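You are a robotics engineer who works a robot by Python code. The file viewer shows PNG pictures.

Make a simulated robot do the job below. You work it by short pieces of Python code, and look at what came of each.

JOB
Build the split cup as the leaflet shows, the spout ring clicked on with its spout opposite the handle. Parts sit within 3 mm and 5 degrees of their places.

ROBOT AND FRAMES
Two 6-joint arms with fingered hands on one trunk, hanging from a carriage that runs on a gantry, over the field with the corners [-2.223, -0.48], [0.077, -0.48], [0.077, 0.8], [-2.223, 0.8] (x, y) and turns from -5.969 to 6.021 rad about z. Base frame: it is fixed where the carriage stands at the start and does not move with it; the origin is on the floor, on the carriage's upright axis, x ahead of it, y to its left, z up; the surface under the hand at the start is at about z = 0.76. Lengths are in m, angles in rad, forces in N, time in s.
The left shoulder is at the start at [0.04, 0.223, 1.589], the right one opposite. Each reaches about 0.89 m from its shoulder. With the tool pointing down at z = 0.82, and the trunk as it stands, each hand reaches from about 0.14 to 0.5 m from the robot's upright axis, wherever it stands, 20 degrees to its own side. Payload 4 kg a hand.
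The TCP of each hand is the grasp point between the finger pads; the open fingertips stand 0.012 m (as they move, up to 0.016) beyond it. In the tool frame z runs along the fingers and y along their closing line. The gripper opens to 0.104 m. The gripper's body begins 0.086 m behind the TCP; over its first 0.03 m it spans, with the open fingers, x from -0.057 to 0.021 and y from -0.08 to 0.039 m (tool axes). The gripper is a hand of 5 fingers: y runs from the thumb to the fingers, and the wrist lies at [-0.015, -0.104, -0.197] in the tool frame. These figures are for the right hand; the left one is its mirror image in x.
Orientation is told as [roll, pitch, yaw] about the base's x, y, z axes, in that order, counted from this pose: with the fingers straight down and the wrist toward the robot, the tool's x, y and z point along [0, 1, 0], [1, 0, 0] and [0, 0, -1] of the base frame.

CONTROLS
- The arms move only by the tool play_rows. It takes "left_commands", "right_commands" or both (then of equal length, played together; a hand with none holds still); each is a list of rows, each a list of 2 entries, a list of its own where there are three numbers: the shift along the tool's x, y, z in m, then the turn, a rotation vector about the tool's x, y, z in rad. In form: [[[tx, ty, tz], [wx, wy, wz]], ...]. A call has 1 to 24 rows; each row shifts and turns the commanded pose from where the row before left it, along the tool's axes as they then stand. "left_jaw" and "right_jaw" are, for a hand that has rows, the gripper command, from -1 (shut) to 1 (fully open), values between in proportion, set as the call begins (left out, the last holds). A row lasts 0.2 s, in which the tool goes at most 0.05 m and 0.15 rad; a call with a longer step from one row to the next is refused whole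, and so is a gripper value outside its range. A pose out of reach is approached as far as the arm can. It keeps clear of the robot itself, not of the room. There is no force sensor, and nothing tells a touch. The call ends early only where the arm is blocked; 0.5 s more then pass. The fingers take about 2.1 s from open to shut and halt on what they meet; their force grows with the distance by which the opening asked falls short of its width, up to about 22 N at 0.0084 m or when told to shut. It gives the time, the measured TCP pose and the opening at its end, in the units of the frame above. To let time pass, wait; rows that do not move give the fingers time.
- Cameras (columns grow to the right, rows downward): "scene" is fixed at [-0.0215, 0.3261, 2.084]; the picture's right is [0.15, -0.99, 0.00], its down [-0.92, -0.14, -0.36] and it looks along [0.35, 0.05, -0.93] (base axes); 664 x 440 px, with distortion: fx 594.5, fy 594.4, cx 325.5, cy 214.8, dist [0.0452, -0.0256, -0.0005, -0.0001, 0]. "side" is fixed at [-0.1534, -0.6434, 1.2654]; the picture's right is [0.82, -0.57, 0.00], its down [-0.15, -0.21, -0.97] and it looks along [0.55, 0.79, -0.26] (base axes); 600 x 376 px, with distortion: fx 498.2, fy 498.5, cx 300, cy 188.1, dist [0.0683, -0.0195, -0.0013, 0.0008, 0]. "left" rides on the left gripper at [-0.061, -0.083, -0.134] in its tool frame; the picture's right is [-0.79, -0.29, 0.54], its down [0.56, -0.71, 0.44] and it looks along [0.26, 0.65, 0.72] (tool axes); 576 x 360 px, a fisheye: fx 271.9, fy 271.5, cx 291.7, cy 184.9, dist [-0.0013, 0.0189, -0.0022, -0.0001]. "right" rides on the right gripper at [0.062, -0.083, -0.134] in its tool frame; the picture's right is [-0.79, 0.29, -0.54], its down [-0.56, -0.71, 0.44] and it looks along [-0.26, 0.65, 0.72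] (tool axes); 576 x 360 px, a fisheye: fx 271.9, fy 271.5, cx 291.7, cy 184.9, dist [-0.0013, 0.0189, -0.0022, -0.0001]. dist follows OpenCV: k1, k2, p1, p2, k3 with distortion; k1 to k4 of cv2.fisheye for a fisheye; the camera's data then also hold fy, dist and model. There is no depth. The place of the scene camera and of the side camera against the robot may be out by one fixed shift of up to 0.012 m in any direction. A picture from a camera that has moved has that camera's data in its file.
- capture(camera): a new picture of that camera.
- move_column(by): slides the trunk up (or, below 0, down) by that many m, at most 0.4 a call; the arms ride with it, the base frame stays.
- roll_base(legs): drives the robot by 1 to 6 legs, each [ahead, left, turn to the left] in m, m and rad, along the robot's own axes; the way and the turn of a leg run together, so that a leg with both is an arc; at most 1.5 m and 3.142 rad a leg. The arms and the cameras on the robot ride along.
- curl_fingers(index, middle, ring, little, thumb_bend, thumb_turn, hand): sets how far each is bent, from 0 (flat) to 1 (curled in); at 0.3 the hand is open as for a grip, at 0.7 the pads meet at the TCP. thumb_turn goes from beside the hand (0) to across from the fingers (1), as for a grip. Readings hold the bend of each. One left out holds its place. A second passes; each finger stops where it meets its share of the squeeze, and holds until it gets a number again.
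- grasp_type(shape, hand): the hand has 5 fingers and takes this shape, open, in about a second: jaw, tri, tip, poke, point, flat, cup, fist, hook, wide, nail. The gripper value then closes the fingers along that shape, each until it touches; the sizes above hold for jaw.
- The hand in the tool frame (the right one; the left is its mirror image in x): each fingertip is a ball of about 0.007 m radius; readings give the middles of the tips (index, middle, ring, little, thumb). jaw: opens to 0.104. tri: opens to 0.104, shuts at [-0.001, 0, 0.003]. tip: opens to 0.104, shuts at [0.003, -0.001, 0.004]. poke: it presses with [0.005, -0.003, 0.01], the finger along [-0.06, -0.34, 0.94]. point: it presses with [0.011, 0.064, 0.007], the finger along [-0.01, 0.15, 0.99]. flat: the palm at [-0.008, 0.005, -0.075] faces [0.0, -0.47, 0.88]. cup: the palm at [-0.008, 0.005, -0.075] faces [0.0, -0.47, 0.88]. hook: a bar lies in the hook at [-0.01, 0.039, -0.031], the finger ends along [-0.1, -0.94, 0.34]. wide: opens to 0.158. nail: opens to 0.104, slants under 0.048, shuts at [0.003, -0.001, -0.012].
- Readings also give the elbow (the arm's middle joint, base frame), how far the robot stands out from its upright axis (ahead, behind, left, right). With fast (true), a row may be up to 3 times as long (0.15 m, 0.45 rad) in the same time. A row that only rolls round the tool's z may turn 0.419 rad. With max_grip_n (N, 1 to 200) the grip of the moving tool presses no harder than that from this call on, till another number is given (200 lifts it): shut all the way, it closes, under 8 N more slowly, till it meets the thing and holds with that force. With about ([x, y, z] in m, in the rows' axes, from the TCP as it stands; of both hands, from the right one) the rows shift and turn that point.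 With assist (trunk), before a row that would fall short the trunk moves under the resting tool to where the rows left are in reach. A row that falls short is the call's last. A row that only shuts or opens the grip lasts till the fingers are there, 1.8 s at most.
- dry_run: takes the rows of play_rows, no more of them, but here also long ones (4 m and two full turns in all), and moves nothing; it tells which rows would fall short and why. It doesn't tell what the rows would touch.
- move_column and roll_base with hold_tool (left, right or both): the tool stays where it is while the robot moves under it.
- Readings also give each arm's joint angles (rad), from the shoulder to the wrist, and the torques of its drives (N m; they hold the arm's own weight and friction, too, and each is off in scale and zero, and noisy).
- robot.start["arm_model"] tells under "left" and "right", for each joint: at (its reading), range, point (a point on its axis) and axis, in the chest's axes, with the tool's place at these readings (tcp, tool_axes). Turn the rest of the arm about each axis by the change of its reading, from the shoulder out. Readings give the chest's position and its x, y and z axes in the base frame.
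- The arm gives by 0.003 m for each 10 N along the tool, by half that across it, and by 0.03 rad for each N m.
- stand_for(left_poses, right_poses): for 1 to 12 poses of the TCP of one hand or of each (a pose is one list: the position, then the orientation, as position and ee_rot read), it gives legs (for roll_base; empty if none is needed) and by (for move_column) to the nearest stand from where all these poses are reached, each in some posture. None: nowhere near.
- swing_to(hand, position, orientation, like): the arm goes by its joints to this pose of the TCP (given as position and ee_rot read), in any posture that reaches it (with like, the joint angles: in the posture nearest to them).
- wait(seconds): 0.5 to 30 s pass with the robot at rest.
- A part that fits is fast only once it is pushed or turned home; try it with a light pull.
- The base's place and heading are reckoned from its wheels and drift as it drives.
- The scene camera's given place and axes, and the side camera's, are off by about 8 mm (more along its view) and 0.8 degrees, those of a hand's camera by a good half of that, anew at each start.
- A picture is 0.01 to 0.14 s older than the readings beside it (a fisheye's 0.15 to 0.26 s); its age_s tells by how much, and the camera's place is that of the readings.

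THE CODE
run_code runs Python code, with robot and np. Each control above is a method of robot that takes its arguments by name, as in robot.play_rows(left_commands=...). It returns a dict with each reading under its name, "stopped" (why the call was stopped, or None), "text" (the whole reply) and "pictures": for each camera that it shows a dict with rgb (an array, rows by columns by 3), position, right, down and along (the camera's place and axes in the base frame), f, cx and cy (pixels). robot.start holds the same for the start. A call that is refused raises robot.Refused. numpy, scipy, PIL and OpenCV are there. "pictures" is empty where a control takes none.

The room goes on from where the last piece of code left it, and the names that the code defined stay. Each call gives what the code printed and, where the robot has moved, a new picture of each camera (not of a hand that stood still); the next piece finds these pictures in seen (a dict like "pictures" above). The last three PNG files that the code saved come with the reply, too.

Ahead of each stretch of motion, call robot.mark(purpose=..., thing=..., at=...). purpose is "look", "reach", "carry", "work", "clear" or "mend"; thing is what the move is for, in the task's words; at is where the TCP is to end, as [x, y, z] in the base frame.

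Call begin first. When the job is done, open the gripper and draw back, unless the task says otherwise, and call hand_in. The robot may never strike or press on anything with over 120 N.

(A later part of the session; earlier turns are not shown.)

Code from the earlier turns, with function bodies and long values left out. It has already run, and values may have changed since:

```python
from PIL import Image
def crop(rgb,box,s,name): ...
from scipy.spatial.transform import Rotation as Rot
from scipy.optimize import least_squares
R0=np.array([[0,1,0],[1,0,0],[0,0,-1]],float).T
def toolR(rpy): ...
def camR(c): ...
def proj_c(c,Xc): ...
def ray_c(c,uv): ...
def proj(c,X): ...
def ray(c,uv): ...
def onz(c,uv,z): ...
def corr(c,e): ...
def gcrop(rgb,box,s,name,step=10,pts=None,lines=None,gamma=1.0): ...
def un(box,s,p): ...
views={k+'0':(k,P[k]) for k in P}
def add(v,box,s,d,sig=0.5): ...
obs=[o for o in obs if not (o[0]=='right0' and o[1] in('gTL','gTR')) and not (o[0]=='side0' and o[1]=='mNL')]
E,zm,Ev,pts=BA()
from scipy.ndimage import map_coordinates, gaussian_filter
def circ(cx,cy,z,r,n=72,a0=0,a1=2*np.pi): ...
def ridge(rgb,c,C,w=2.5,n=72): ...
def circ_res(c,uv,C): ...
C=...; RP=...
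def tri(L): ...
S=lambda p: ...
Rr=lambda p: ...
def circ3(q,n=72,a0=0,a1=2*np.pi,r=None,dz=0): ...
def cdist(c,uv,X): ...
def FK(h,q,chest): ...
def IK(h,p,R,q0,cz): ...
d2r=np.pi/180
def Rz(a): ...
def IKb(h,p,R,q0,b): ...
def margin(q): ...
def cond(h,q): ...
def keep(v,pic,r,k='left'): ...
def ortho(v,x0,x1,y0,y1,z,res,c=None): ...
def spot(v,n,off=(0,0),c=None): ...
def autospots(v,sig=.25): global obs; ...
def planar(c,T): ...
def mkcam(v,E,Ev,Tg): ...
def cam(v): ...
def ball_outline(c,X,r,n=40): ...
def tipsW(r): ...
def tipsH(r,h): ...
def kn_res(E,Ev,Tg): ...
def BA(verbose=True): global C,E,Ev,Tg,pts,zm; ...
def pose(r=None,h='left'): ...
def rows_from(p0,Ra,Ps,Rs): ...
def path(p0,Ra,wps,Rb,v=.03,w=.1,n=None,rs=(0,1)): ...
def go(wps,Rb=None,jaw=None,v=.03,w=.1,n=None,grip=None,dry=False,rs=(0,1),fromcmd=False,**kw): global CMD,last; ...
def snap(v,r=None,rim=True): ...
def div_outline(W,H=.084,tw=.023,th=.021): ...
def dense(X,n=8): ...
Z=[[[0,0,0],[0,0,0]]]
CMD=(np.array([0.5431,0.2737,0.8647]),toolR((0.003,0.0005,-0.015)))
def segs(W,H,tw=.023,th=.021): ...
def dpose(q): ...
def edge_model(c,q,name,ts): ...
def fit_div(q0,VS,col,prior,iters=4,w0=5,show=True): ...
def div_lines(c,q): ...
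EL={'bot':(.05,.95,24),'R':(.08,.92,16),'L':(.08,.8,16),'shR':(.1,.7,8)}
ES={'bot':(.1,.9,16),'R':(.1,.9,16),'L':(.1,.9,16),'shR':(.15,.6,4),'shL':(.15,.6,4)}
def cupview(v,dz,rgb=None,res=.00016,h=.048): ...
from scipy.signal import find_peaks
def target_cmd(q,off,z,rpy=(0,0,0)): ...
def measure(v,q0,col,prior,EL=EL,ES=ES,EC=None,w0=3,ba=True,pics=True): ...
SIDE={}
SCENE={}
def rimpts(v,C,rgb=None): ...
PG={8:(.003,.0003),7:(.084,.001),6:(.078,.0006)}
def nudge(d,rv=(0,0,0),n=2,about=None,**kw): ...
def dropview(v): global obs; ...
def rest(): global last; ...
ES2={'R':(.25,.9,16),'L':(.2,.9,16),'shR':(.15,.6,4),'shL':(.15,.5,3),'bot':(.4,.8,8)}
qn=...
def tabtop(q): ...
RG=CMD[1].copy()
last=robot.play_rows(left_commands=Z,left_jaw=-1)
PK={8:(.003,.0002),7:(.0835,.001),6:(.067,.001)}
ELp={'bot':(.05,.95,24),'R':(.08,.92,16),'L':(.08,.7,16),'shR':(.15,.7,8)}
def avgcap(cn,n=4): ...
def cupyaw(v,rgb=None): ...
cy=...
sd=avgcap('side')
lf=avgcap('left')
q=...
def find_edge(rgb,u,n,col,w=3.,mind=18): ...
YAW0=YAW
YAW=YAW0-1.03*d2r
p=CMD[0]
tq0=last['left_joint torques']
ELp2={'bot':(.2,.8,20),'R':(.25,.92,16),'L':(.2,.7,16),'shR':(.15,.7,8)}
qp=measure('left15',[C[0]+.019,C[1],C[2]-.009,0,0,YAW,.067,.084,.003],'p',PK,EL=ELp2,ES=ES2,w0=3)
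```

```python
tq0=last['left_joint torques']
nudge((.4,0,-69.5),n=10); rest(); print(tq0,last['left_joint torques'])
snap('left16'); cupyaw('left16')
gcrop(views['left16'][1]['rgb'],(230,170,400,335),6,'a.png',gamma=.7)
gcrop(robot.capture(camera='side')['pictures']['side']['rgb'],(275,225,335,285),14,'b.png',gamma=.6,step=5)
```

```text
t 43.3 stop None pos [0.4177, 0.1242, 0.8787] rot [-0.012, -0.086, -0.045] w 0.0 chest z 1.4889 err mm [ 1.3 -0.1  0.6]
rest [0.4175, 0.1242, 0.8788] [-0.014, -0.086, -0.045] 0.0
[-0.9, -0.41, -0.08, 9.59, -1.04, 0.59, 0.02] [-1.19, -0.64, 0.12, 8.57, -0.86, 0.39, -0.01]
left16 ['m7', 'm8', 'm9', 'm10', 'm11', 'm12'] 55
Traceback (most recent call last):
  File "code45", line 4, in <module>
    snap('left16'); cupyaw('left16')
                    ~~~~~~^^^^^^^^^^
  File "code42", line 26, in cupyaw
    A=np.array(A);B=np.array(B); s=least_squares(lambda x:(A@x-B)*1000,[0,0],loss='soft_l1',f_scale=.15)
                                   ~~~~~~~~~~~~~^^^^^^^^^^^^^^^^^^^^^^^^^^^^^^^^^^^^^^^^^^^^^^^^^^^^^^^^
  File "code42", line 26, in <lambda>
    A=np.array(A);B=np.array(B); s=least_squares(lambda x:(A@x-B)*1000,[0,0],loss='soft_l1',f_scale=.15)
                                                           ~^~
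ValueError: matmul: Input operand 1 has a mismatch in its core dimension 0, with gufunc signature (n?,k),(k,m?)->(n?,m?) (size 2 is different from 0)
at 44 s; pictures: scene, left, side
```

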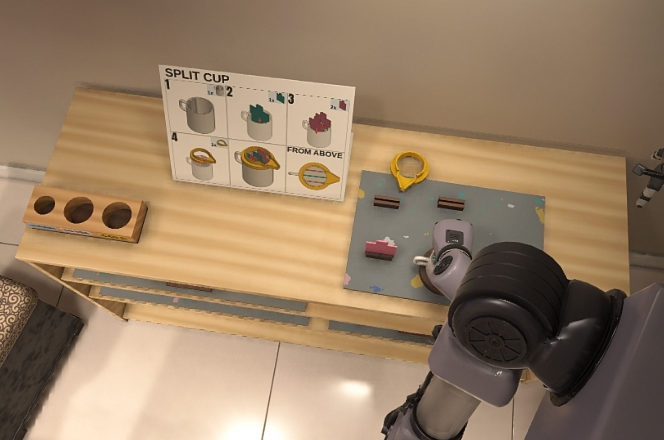

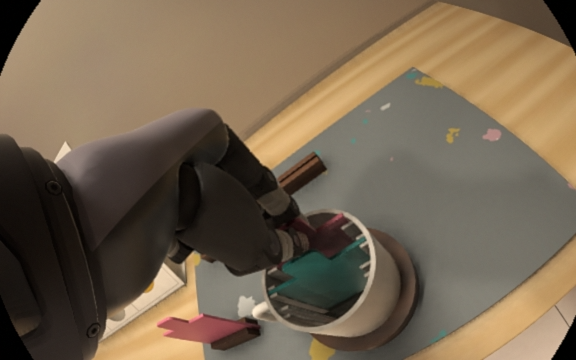

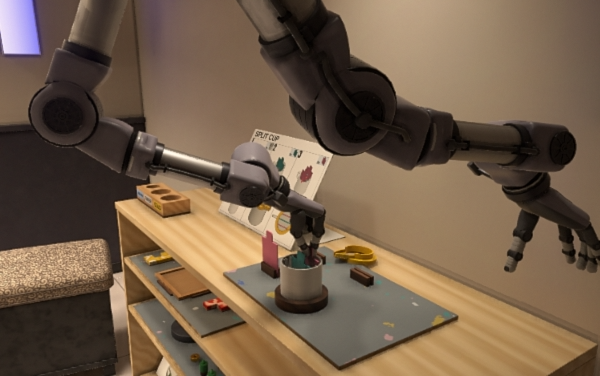

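```python
BA(False); print(np.round(Ev['left16']*1000,1),C)
gcrop(views['left16'][1]['rgb'],(240,185,390,335),7,'a.png',gamma=.55)
gcrop(avgcap('side')['rgb'],(275,225,335,285),14,'b.png',gamma=.5,step=5)
Image.fromarray((255*(cupview('left16',-.003)[0]/255.)**.6).astype(np.uint8)).save('c.png')
```

```text
[-0.5 -1.5  1.3  0.2  0.8  2.2] [0.39827346 0.12626747 0.85778805 0.04149682]
at 44 s; pictures: a.png, b.png, c.png
```

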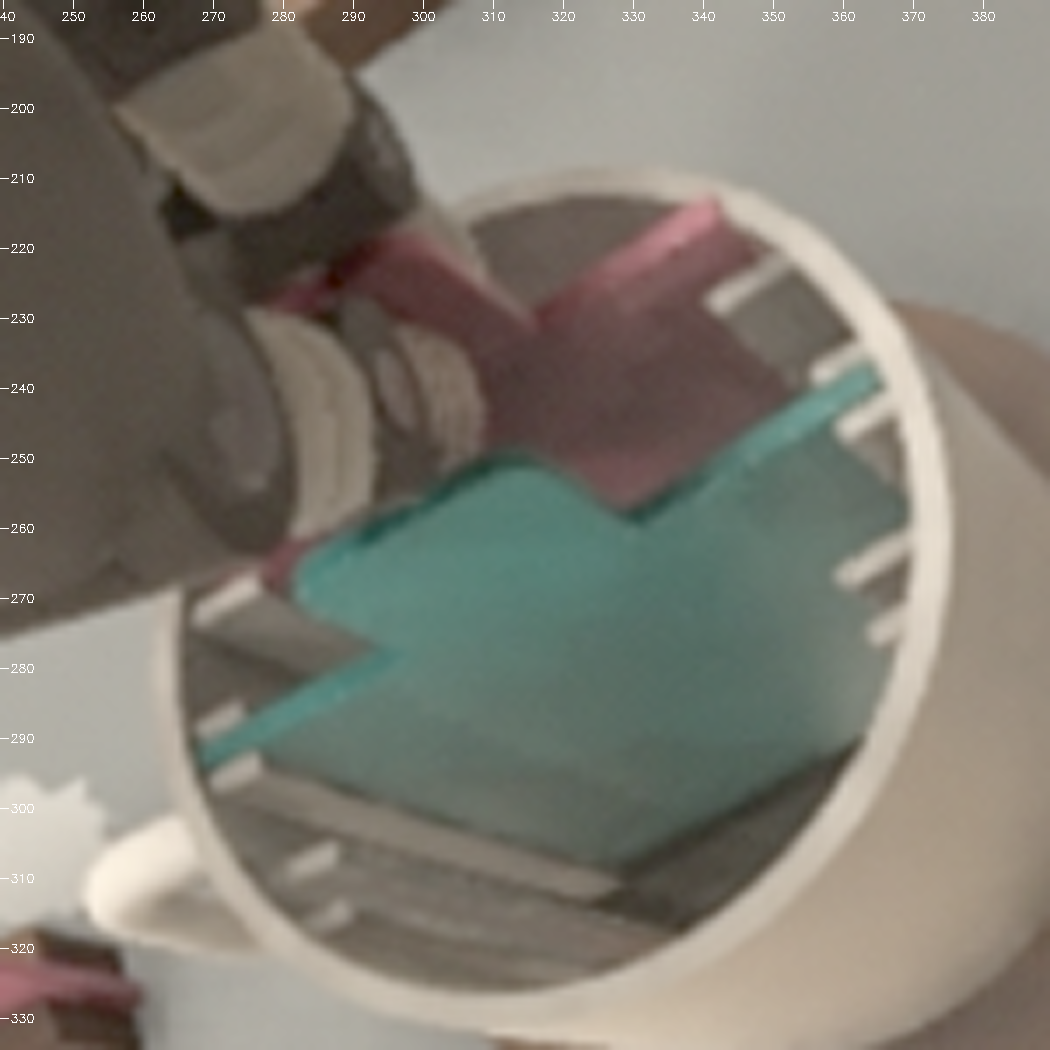

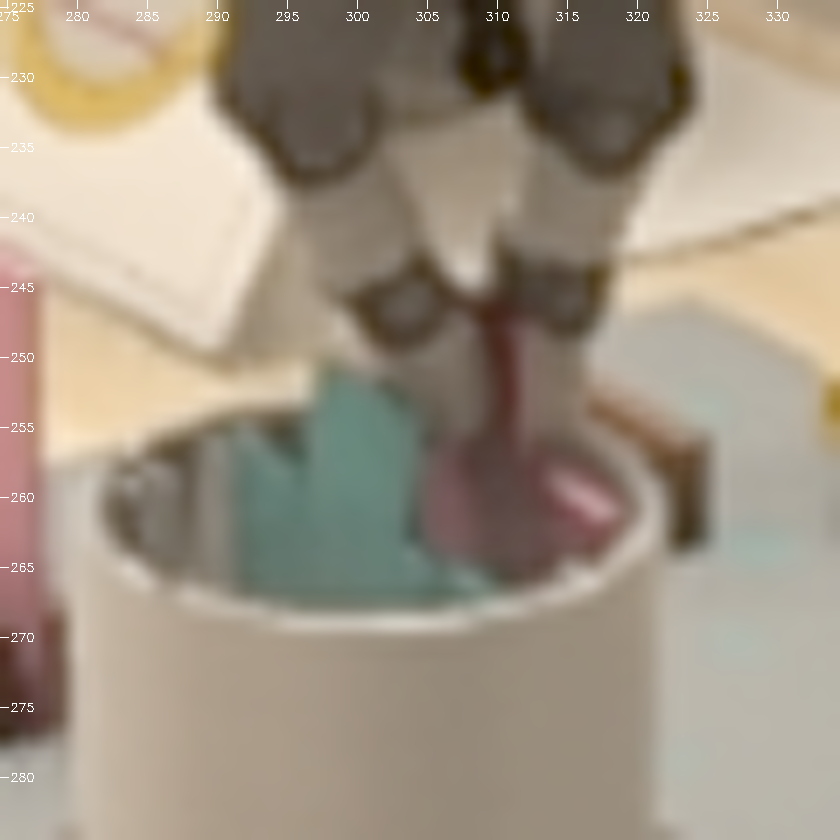

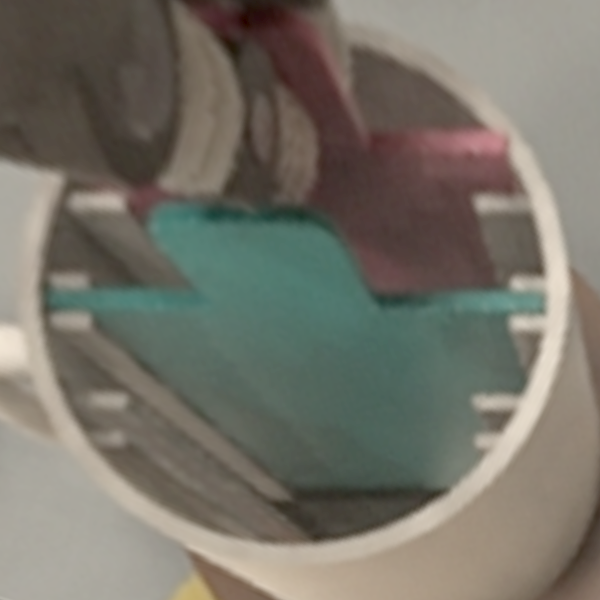

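```python
robot.mark(purpose='clear',thing='pink divider (far one)',at=[0.417,0.124,0.905])
last=robot.play_rows(left_commands=Z,left_jaw=-0.82); print(last['time_s'],last['left_position'],last['left_width'],last['left_fingertips'],last['left_joint torques'])
rest(); snap('left17')
gcrop(views['left17'][1]['rgb'],(240,185,390,335),7,'a.png',gamma=.55)
gcrop(avgcap('side')['rgb'],(275,225,335,285),14,'b.png',gamma=.5,step=5)
```

```text
45.3 [0.419, 0.1225, 0.8806] 0.0069 [[-0.0065, 0.0077, 0.0061], [0.0092, 0.0095, 0.0038], [0.0267, -0.0042, -0.066], [0.0432, -0.0069, -0.0706], [0.0005, -0.0132, 0.0025]] [-3.52, -0.45, -0.05, 6.25, -0.41, -0.14, -0.16]
rest [0.4193, 0.1225, 0.8809] [-0.016, -0.083, -0.046] 0.0079
left17 ['m7', 'm8', 'm9', 'm10', 'm11', 'm12'] 31
at 46 s; pictures: scene, left, side, a.png, b.png
```

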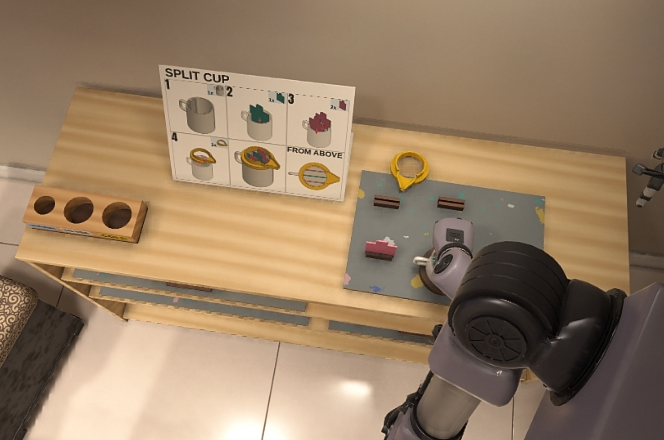

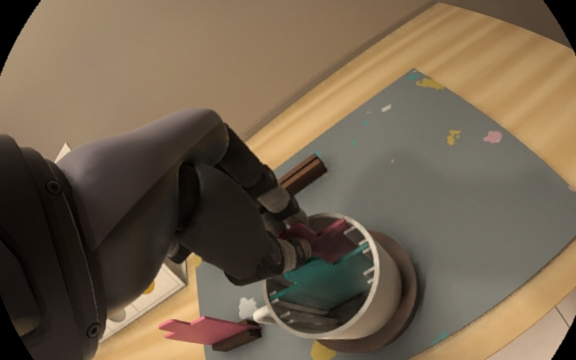

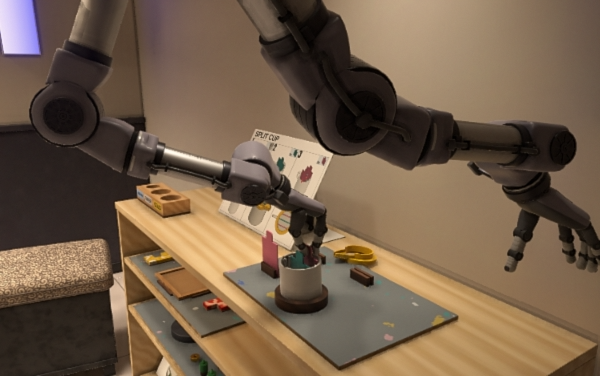

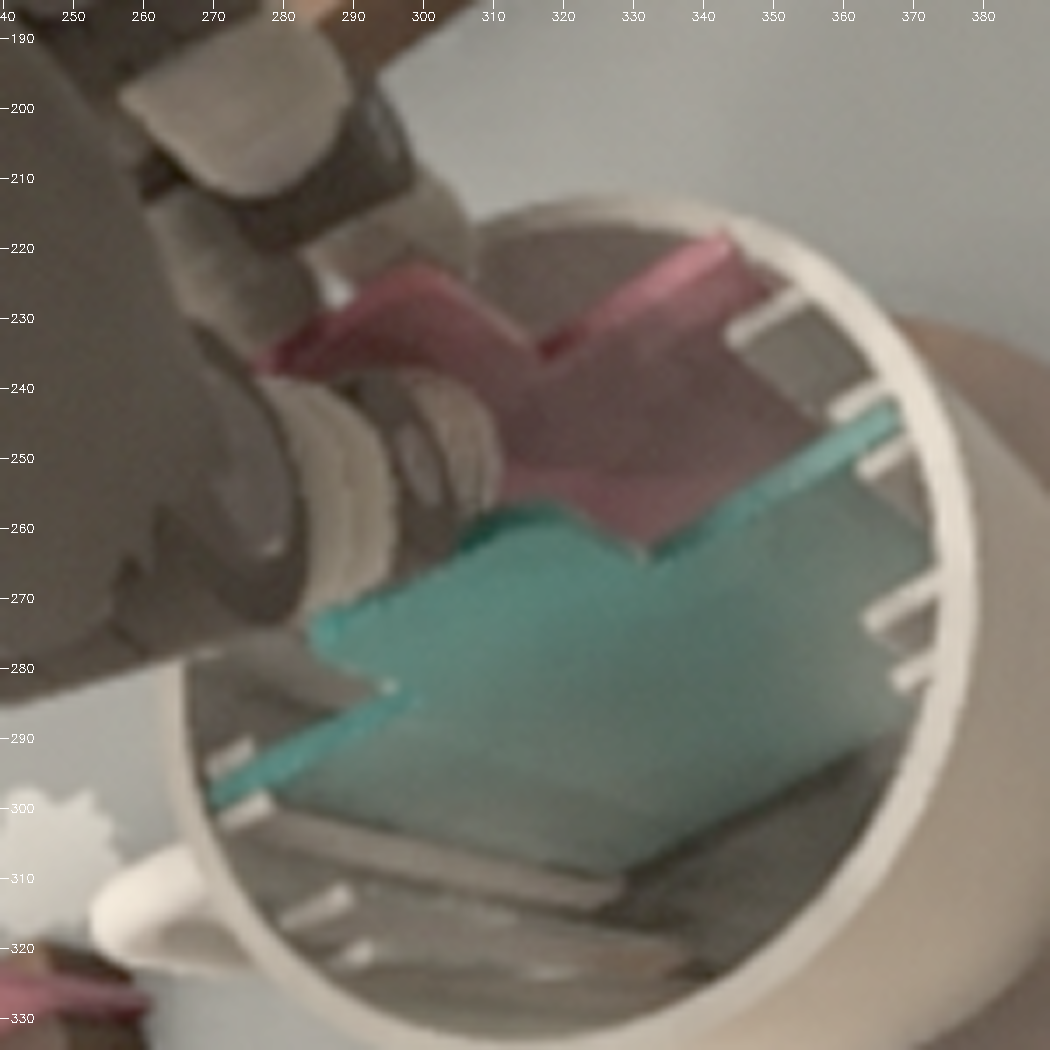

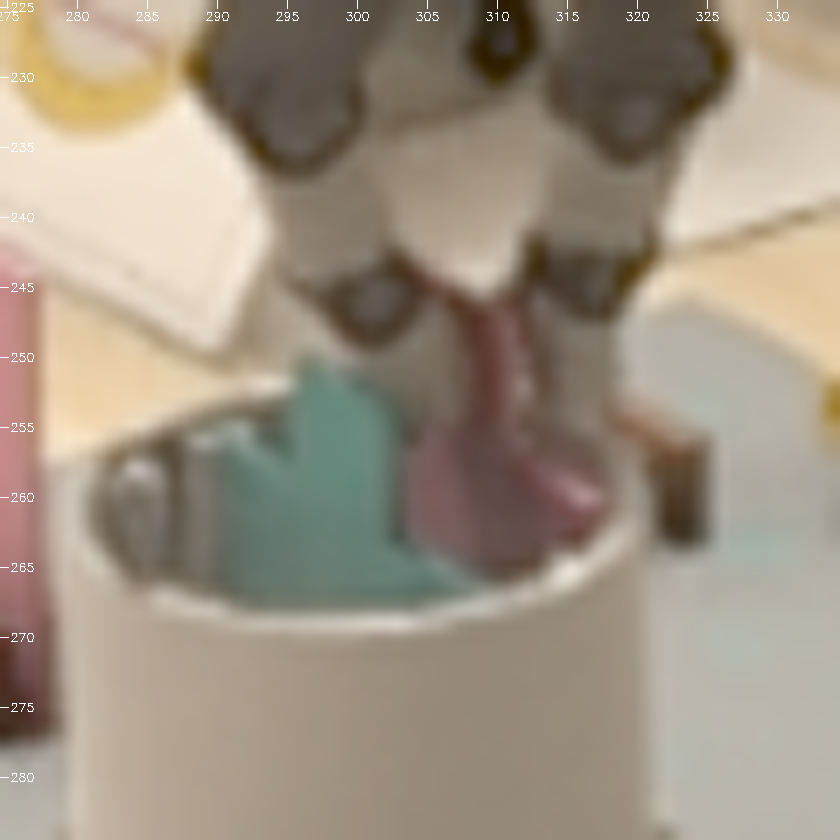

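```python
dropview('left17'); dropview('left16')
robot.mark(purpose='clear',thing='pink divider (far one)',at=(CMD[0]+[.001,0,.02]).tolist())
nudge((1,0,20),n=5); rest(); print(last['left_joint torques'],last['left_fingertips']); snap('left18')
gcrop(views['left18'][1]['rgb'],(240,185,400,345),6,'a.png',gamma=.55)
gcrop(avgcap('side')['rgb'],(275,225,335,285),14,'b.png',gamma=.5,step=5,lines=[proj(cam('side0'),circ(*C))])
```

```text
t 47.3 stop None pos [0.4167, 0.1226, 0.8969] rot [-0.016, -0.083, -0.046] w 0.0085 chest z 1.4889 err mm [-0.7 -1.7 -1.2]
rest [0.4168, 0.1226, 0.8969] [-0.015, -0.085, -0.045] 0.0095
[-0.11, 0.22, -0.02, 9.15, -1.02, 0.58, 0.0] [[-0.0061, 0.0122, 0.0037], [0.0099, 0.0121, 0.0037], [0.0257, -0.0062, -0.0562], [0.0412, -0.01, -0.0625], [0.0001, -0.0127, 0.0032]]
left18 ['m7', 'm8', 'm9', 'm10', 'm11', 'm12'] 70
at 48 s; pictures: scene, left, side, a.png, b.png
```

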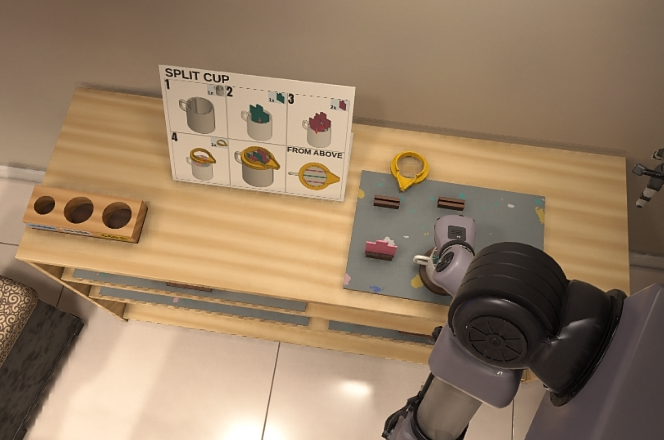

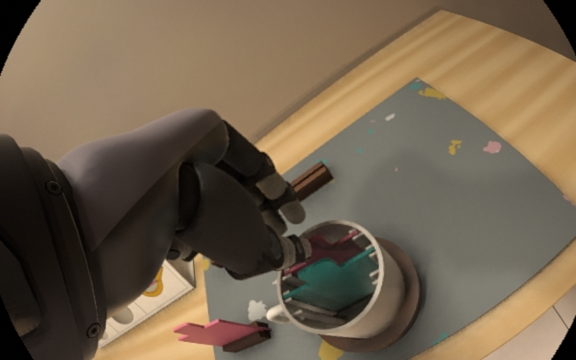

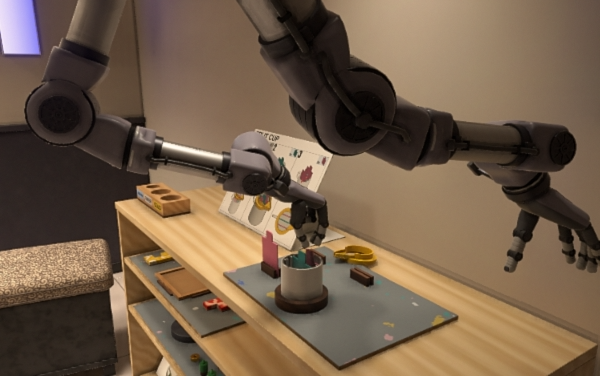

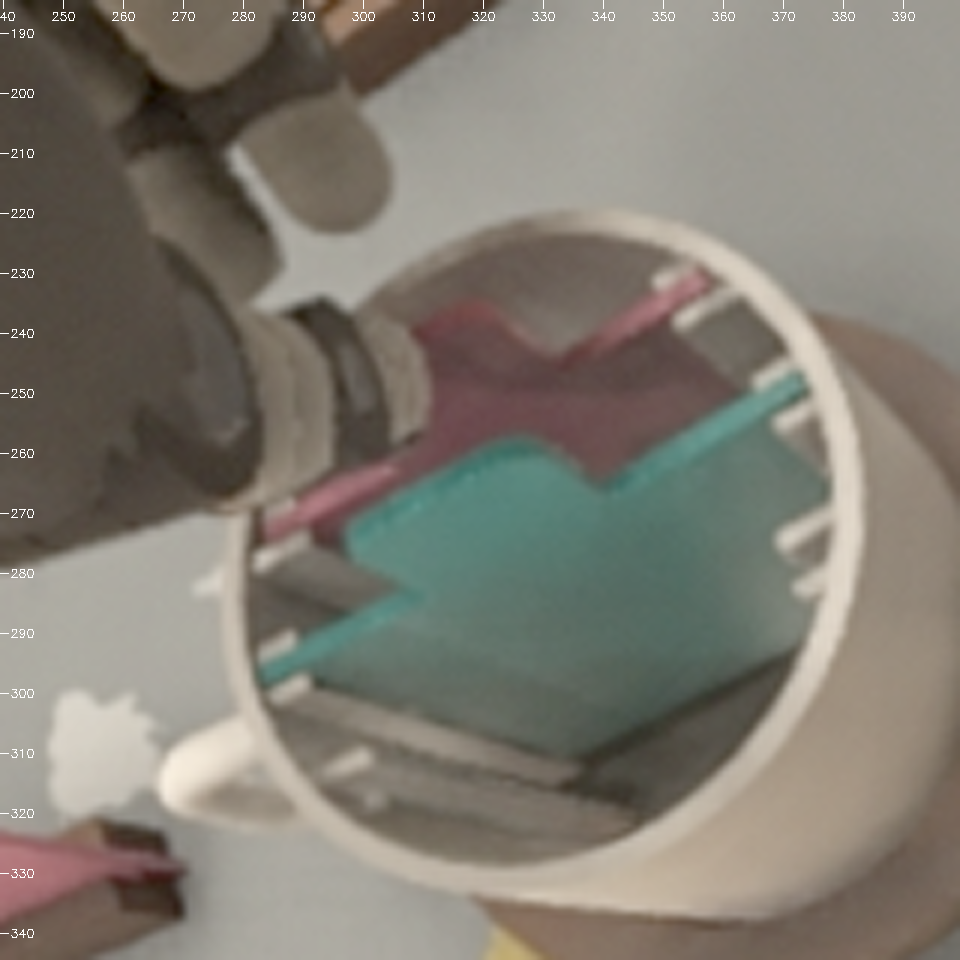

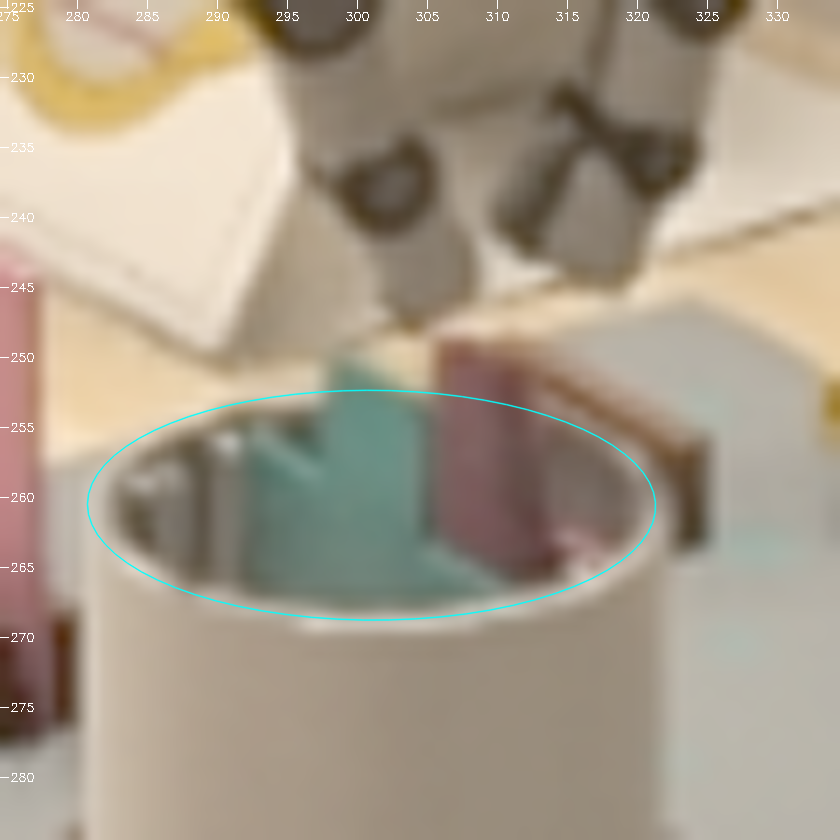

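```python
def local(v,rimw=.5,free=.001,show=True):
    """camera of view v and the cup's centre, with the global calibration frozen"""
    global C
    L=[o for o in obs if o[0]==v and o[1] in pts]; X=np.array([pts[o[1]] for o in L]); U=np.array([o[2] for o in L]); C0=C.copy()
    def f(x):
        c=corr(views[v][1],E['left']+x[:6]); r=[((proj(c,X)-U)/.15).ravel(),x[:6]/np.array([.0006]*3+[.002]*3),x[6:]/free]
        if v in RP: r.append(circ_res(c,RP[v],C0+np.r_[x[6:],0,0])/rimw)
        return np.concatenate(r)
    s=least_squares(f,np.zeros(8),loss='soft_l1',x_scale=.001); Ev[v]=s.x[:6]; C=C0+np.r_[s.x[6:],0,0]
    if show: print(v,'Ev',np.round(s.x[:6]*1000,1),'cup shift',np.round(s.x[6:]*1000,2),'C',C.round(4),'res',s.fun.std().round(2))
local('left18')
def cupyaw(v,rgb=None):
    im,xs=cupview(v,-.003,rgb); g=im.astype(float).min(2); A=[];B=[]
    for sy in(1,-1):
        for x0,ya,yb in((.016,.030,.034),(.00305,.035,.038),(-.00305,.035,.038),(-.016,.030,.034),(-.022,.029,.0315),(.022,.029,.0315)):
            m=(xs*sy>ya)&(xs*sy<yb); pr=gaussian_filter(g[:,m].mean(1),1.5); k=abs(xs-x0)<.0022
            pk,pp=find_peaks(pr,prominence=13); pk=[i for i in pk if k[i]]
            if len(pk)==1: A.append([1,-sy*(ya+yb)/2]); B.append(xs[pk[0]]-x0)
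    if len(B)<4: print('few ribs'); return YAW
    A=np.array(A);B=np.array(B); s=least_squares(lambda x:(A@x-B)*1000,[0,0],loss='soft_l1',f_scale=.15)
    print('ribs',len(B),'dx mm %.2f dyaw deg %.2f'%(s.x[0]*1000,s.x[1]/d2r),np.round(s.fun,2)); return YAW+s.x[1]
YAW=cupyaw('left18'); print(YAW/d2r)
Image.fromarray((255*(cupview('left18',-.003)[0]/255.)**.6).astype(np.uint8)).save('c.png')
RP_old=RP.pop('left18')
tgt=(0.4133,0.2760,0.8668); p=CMD[0]
robot.mark(purpose='reach',thing='pink divider (near one)',at=list(tgt))
go([(p[0],p[1]+.005,0.903),(0.415,0.2,0.915),(tgt[0],tgt[1],0.90),tgt],RG,fromcmd=True,v=.02,jaw=-.5)
rest(); snap('left19',rim=False); local('left19')
c=cam('left19'); gcrop(views['left19'][1]['rgb'],(250,185,390,295),8,'a.png',lines=div_lines(c,qn)+[ball_outline(c,x,.007) for x in tipsW(last)[[0,1,4]]],gamma=.7)
```

```text
left18 Ev [-0.1 -0.5  0.  -0.2 -0.2 -0.4] cup shift [ 0.54 -0.28] C [0.3988 0.126  0.8578 0.0415] res 0.34
ribs 12 dx mm -0.24 dyaw deg -0.91 [ 0.27  0.03 -0.15 -0.05 -0.64  0.48  0.05 -0.02 -0.04 -0.11  0.15 -0.01]
-2.7293349431802714
t 50.9 stop None pos [0.4136, 0.2744, 0.8655] rot [0.0, -0.07, -0.023] w 0.0249 chest z 1.4889 err mm [ 0.3 -1.6 -1.3]
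rest [0.4137, 0.2743, 0.8657] [-0.002, -0.07, -0.023] 0.0249
left19 ['m2', 'm3', 'm4', 'm5', 'm6', 'm7', 'm8', 'm10', 'm11', 'm12'] 0
left19 Ev [ 0.1  0.8 -0.5 -0.6  0.9  0.8] cup shift [0. 0.] C [0.3988 0.126  0.8578 0.0415] res 0.41
at 51 s; pictures: scene, left, side, c.png, a.png
```

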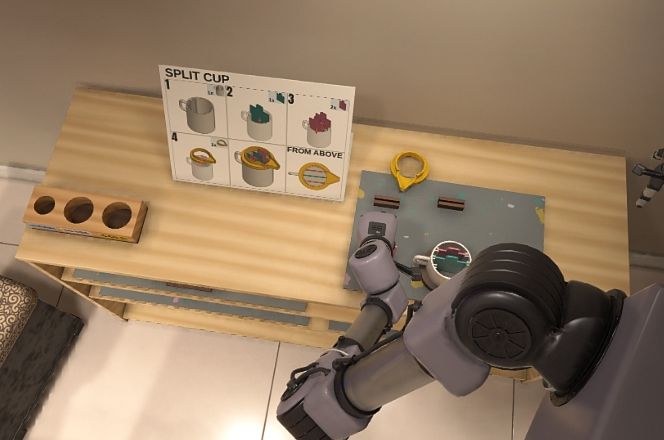

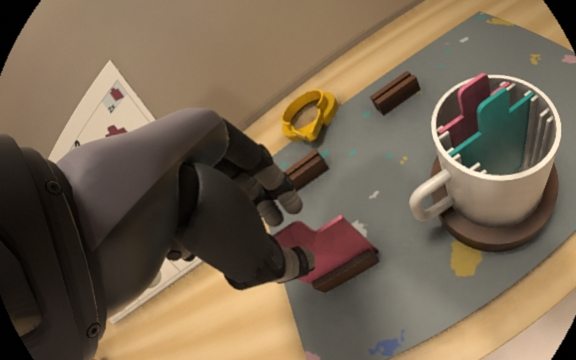

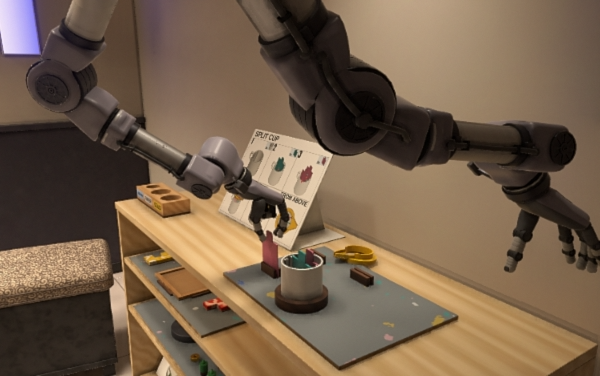

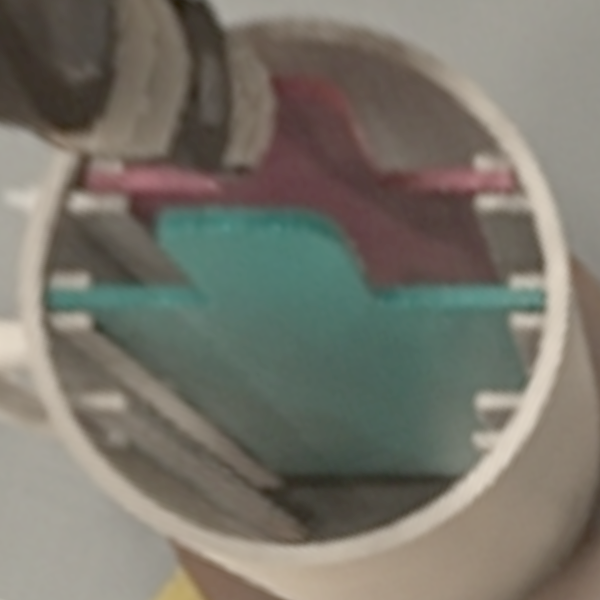

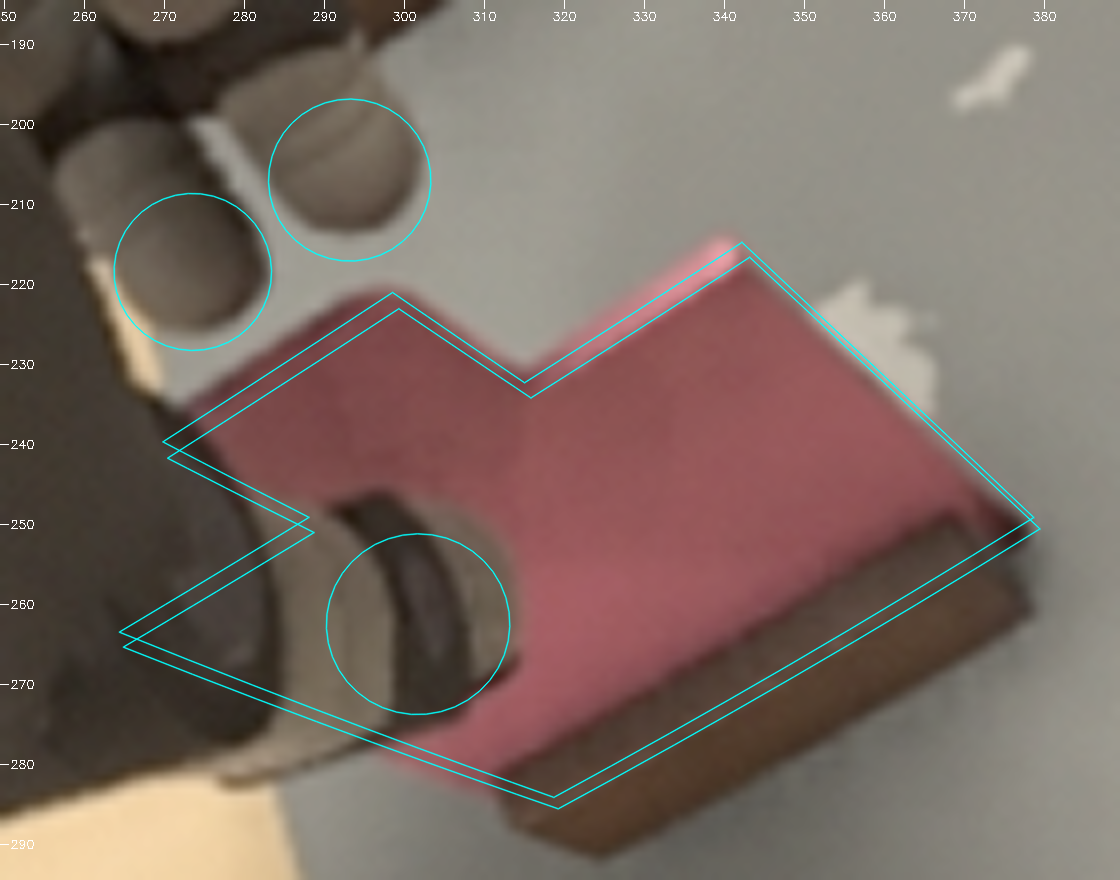

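```python
gcrop(views['left19'][1]['rgb'],(400,60,576,260),5,'a.png',gamma=.8)
last=robot.play_rows(left_commands=Z,left_jaw=-1,max_grip_n=15); print(last['time_s'],last['left_position'],last['left_width'],last['left_fingertips'])
p=CMD[0]; dst=np.array([C[0],C[1],0])+Rz(YAW)@[-.019,0,0]+[-.001,-.0012,0]
RN=toolR((-0.012,-0.078,YAW-0.014))
wp=[(p[0],p[1],0.90),(0.40,0.245,0.957),(0.383,0.18,0.98),(dst[0],dst[1],0.967)]
go(wp,RN,fromcmd=True,v=.018,rs=(.25,1),dry=True)
robot.mark(purpose='carry',thing='pink divider (near one)',at=[dst[0],dst[1],0.967])
go(wp,RN,fromcmd=True,v=.018,rs=(.25,1))
rest(); print(last['left_fingertips'],last['left_bend'])
```

```text
52.9 [0.4135, 0.2745, 0.8656] 0.0 [[-0.0059, 0.0042, 0.0052], [0.0093, 0.0059, 0.0024], [0.0262, -0.0064, -0.0578], [0.0425, -0.0103, -0.0629], [0.0, -0.0079, 0.0031]]
every row is in reach
left fingertips at the last pose, as now bent (base frame): [[0.383, 0.118, 0.962], [0.384, 0.134, 0.964], [0.369, 0.152, 1.022], [0.366, 0.168, 1.028], [0.371, 0.125, 0.963]]
t 56.7 stop None pos [0.3783, 0.125, 0.9665] rot [-0.015, -0.078, -0.06] w 0.0 chest z 1.4889 err mm [-0.5 -0.7 -0.5]
rest [0.3783, 0.1252, 0.9667] [-0.015, -0.078, -0.06] 0.0
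[[-0.0072, 0.0046, 0.0052], [0.0093, 0.0059, 0.0024], [0.0277, -0.0037, -0.0651], [0.0439, -0.0075, -0.0707], [0.0, -0.0079, 0.0031]] [0.68, 0.71, 1.0, 1.0, 0.7, 1.0]
at 57 s; pictures: scene, left, side, a.png
```

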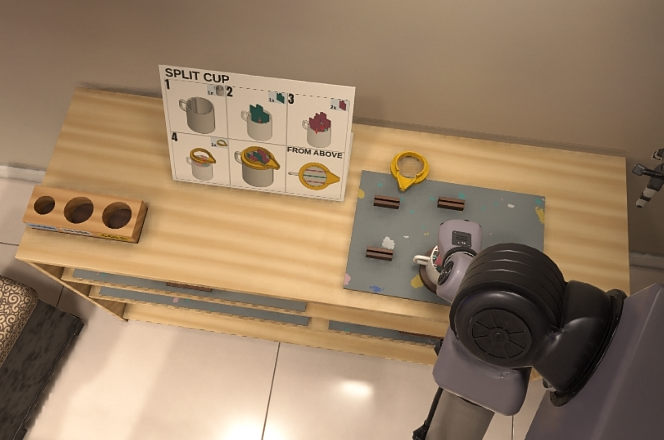

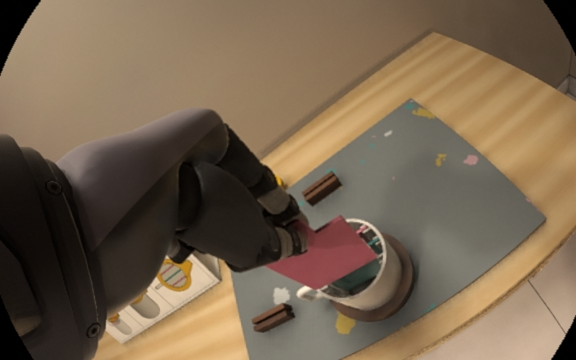

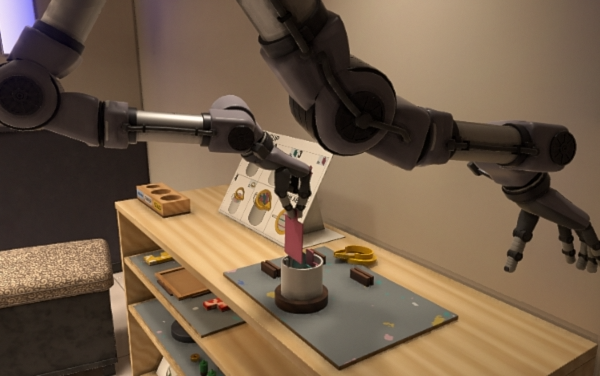

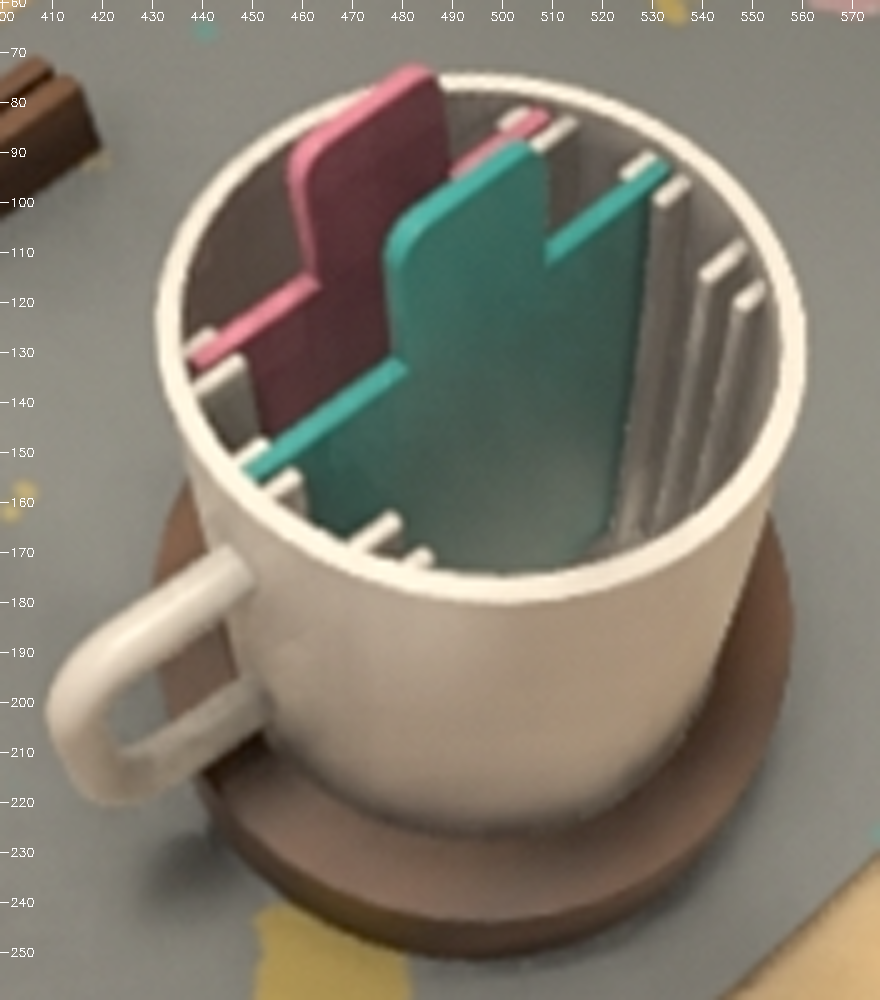

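```python
def measure(v,q0,col,prior,EL=EL,ES=ES,EC=None,w0=3,pics=True):
    global YAW
    pic=avgcap('left',3); keep(v,pic,last); autospots(v); RP[v]=rimpts(v,C); local(v,free=.0005); print('rim pts',len(RP[v]))
    sd=avgcap('side',3); sc=avgcap('scene',3); SIDE[v]=sd; SCENE[v]=sc
    VS=[(cam(v),views[v][1]['rgb'],EL),(cam('side0'),sd['rgb'],ES)]+([(cam('scene0'),sc['rgb'],EC)] if EC else [])
    q,M=fit_div(q0,VS,col,prior,w0=w0); cupyaw(v)
    p,R=dpose(q); rel=lambda x:np.round(Rz(YAW).T@(x-C[:3])*1000,1)
    print('rel centre',rel(p),'Lcorner',rel(p+R[:,1]*q[6]/2),'Rcorner',rel(p-R[:,1]*q[6]/2),'yaw err',round((q[5]-YAW)/d2r,2),'tcp-bottom',round(last['left_position'][2]-p[2],4))
    if pics:
        gcrop(VS[0][1],(260,185,425,325),7,'a.png',gamma=.7,lines=div_lines(VS[0][0],q))
        gcrop(VS[1][1],(265,200,330,290),11,'b.png',gamma=.7,step=5,lines=div_lines(VS[1][0],q))
        Image.fromarray(np.hstack([cupview(v,-.003)[0],cupview('scene0',-.003,sc['rgb'])[0]])).save('c.png')
    return q
qp=measure('left20',[C[0]-.019,C[1],C[2]+.009,0,0,YAW,.067,.084,.003],'p',PK,EL=ELp,w0=5)
```

```text
left20 Ev [0.1 0.  0.  0.7 0.4 0.5] cup shift [ 0.08 -0.02] C [0.3989 0.126  0.8578 0.0415] res 0.26
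rim pts 52
pos [0.3795 0.1288 0.867 ] rpy deg [ 0.76  0.98 -3.89] WHt [67.5 83.6  3. ] bias [ 0.01 -0.14]
 sd [0.37 0.29 0.61] [0.38 0.43 0.49] [0.56 0.82 0.2 ]
[(0, 'bot', 24, -0.03, 0.23), (0, 'R', 15, 0.06, 0.52), (0, 'L', 16, -0.01, 0.12), (0, 'shR', 8, -0.01, 0.08), (1, 'bot', 16, 0.08, 0.36), (1, 'R', 16, -0.07, 0.47), (1, 'L', 16, -0.02, 0.1), (1, 'shR', 4, 0.0, 0.02), (1, 'shL', 4, -0.51, 0.48)]
ribs 8 dx mm -0.17 dyaw deg -0.22 [ 0.11 -0.14  0.03 -0.14  0.    0.03 -0.04  0.12]
rel centre [-19.5   1.9   9.2] Lcorner [-18.8  35.6   9.6] Rcorner [-20.2 -31.9   8.7] yaw err -1.16 tcp-bottom 0.0997
at 57 s; pictures: a.png, b.png, c.png
```

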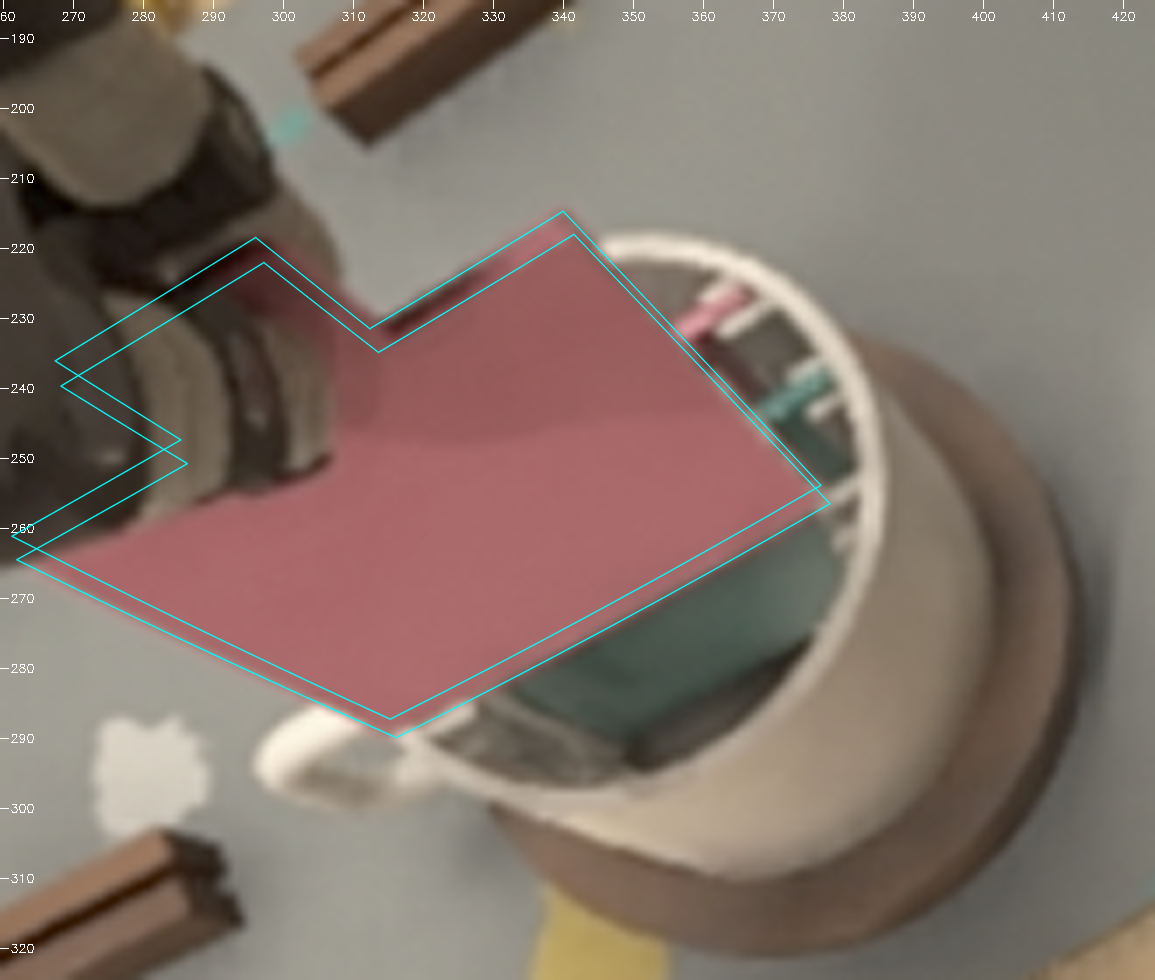

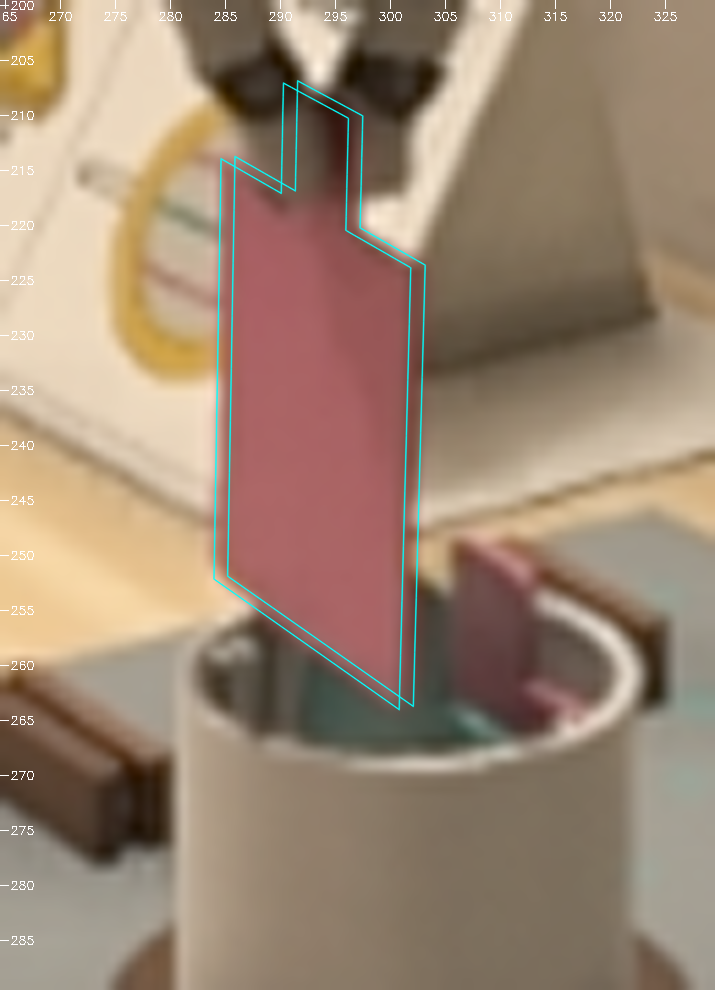

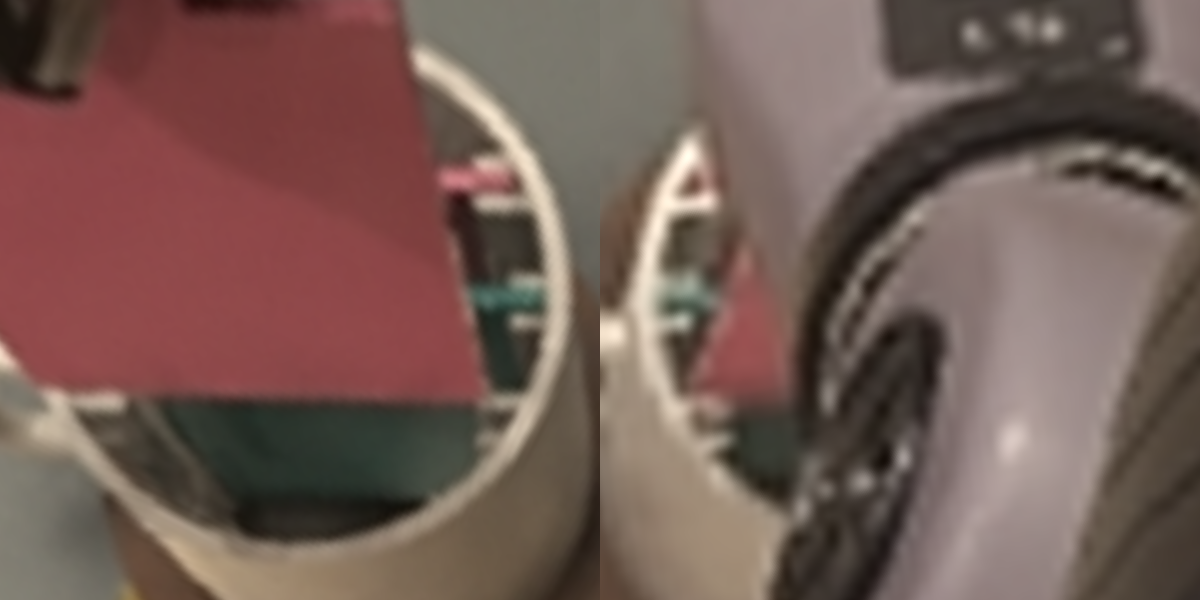

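```python
YAW-=0.1*d2r
pt,Rt=target_cmd(qp,(-.0192,0),C[2]+.0012); print(pt-CMD[0],Rot.from_matrix(Rt@R0.T).as_euler('xyz'))
robot.mark(purpose='carry',thing='pink divider (near one)',at=pt.tolist())
go([pt],Rt,fromcmd=True,n=4); rest(); print(last['left_fingertips'],last['left_bend'])
qp=measure('left21',[C[0]-.019,C[1],C[2]+.001,0,0,YAW,.067,.084,.003],'p',PK,EL=ELp,w0=4)
```

```text
[-0.00140075 -0.00046713 -0.00796343] [-0.02539456 -0.09497465 -0.04181466]
t 58.5 stop None pos [0.3791, 0.1253, 0.9587] rot [-0.022, -0.096, -0.042] w 0.0 chest z 1.4889 err mm [ 1.7  0.1 -0.3]
rest [0.379, 0.125, 0.9586] [-0.022, -0.094, -0.042] 0.0
[[-0.0072, 0.0046, 0.0052], [0.0103, 0.0046, 0.0034], [0.0277, -0.0037, -0.0651], [0.0439, -0.0075, -0.0707], [0.0, -0.0079, 0.0031]] [0.68, 0.7, 1.0, 1.0, 0.7, 1.0]
left21 Ev [-0.   0.1 -0.4  0.6  0.4  0.8] cup shift [ 0.13 -0.1 ] C [0.399  0.1259 0.8578 0.0415] res 0.27
rim pts 48
pos [0.3792 0.1264 0.8589] rpy deg [-0.85  0.17 -2.56] WHt [67.  83.2  3. ] bias [-0.02 -0.12]
 sd [0.41 0.31 0.66] [0.39 0.45 0.54] [0.56 0.88 0.21]
[(0, 'bot', 24, -0.06, 0.15), (0, 'R', 15, 0.01, 0.97), (0, 'L', 16, -0.08, 0.13), (0, 'shR', 8, 0.02, 0.12), (1, 'bot', 16, 0.05, 0.31), (1, 'R', 15, -0.11, 0.55), (1, 'L', 16, 0.15, 0.17), (1, 'shR', 4, -0.07, 0.23), (1, 'shL', 4, -0.57, 0.93)]
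ribs 6 dx mm -0.05 dyaw deg -0.23 [-0.01  0.14 -0.03 -0.05 -0.66  0.23]
rel centre [-19.9  -0.4   1.1] Lcorner [-20.   33.    0.6] Rcorner [-19.7 -33.9   1.6] yaw err 0.27 tcp-bottom 0.0997
at 59 s; pictures: scene, left, side, a.png, b.png, c.png
```

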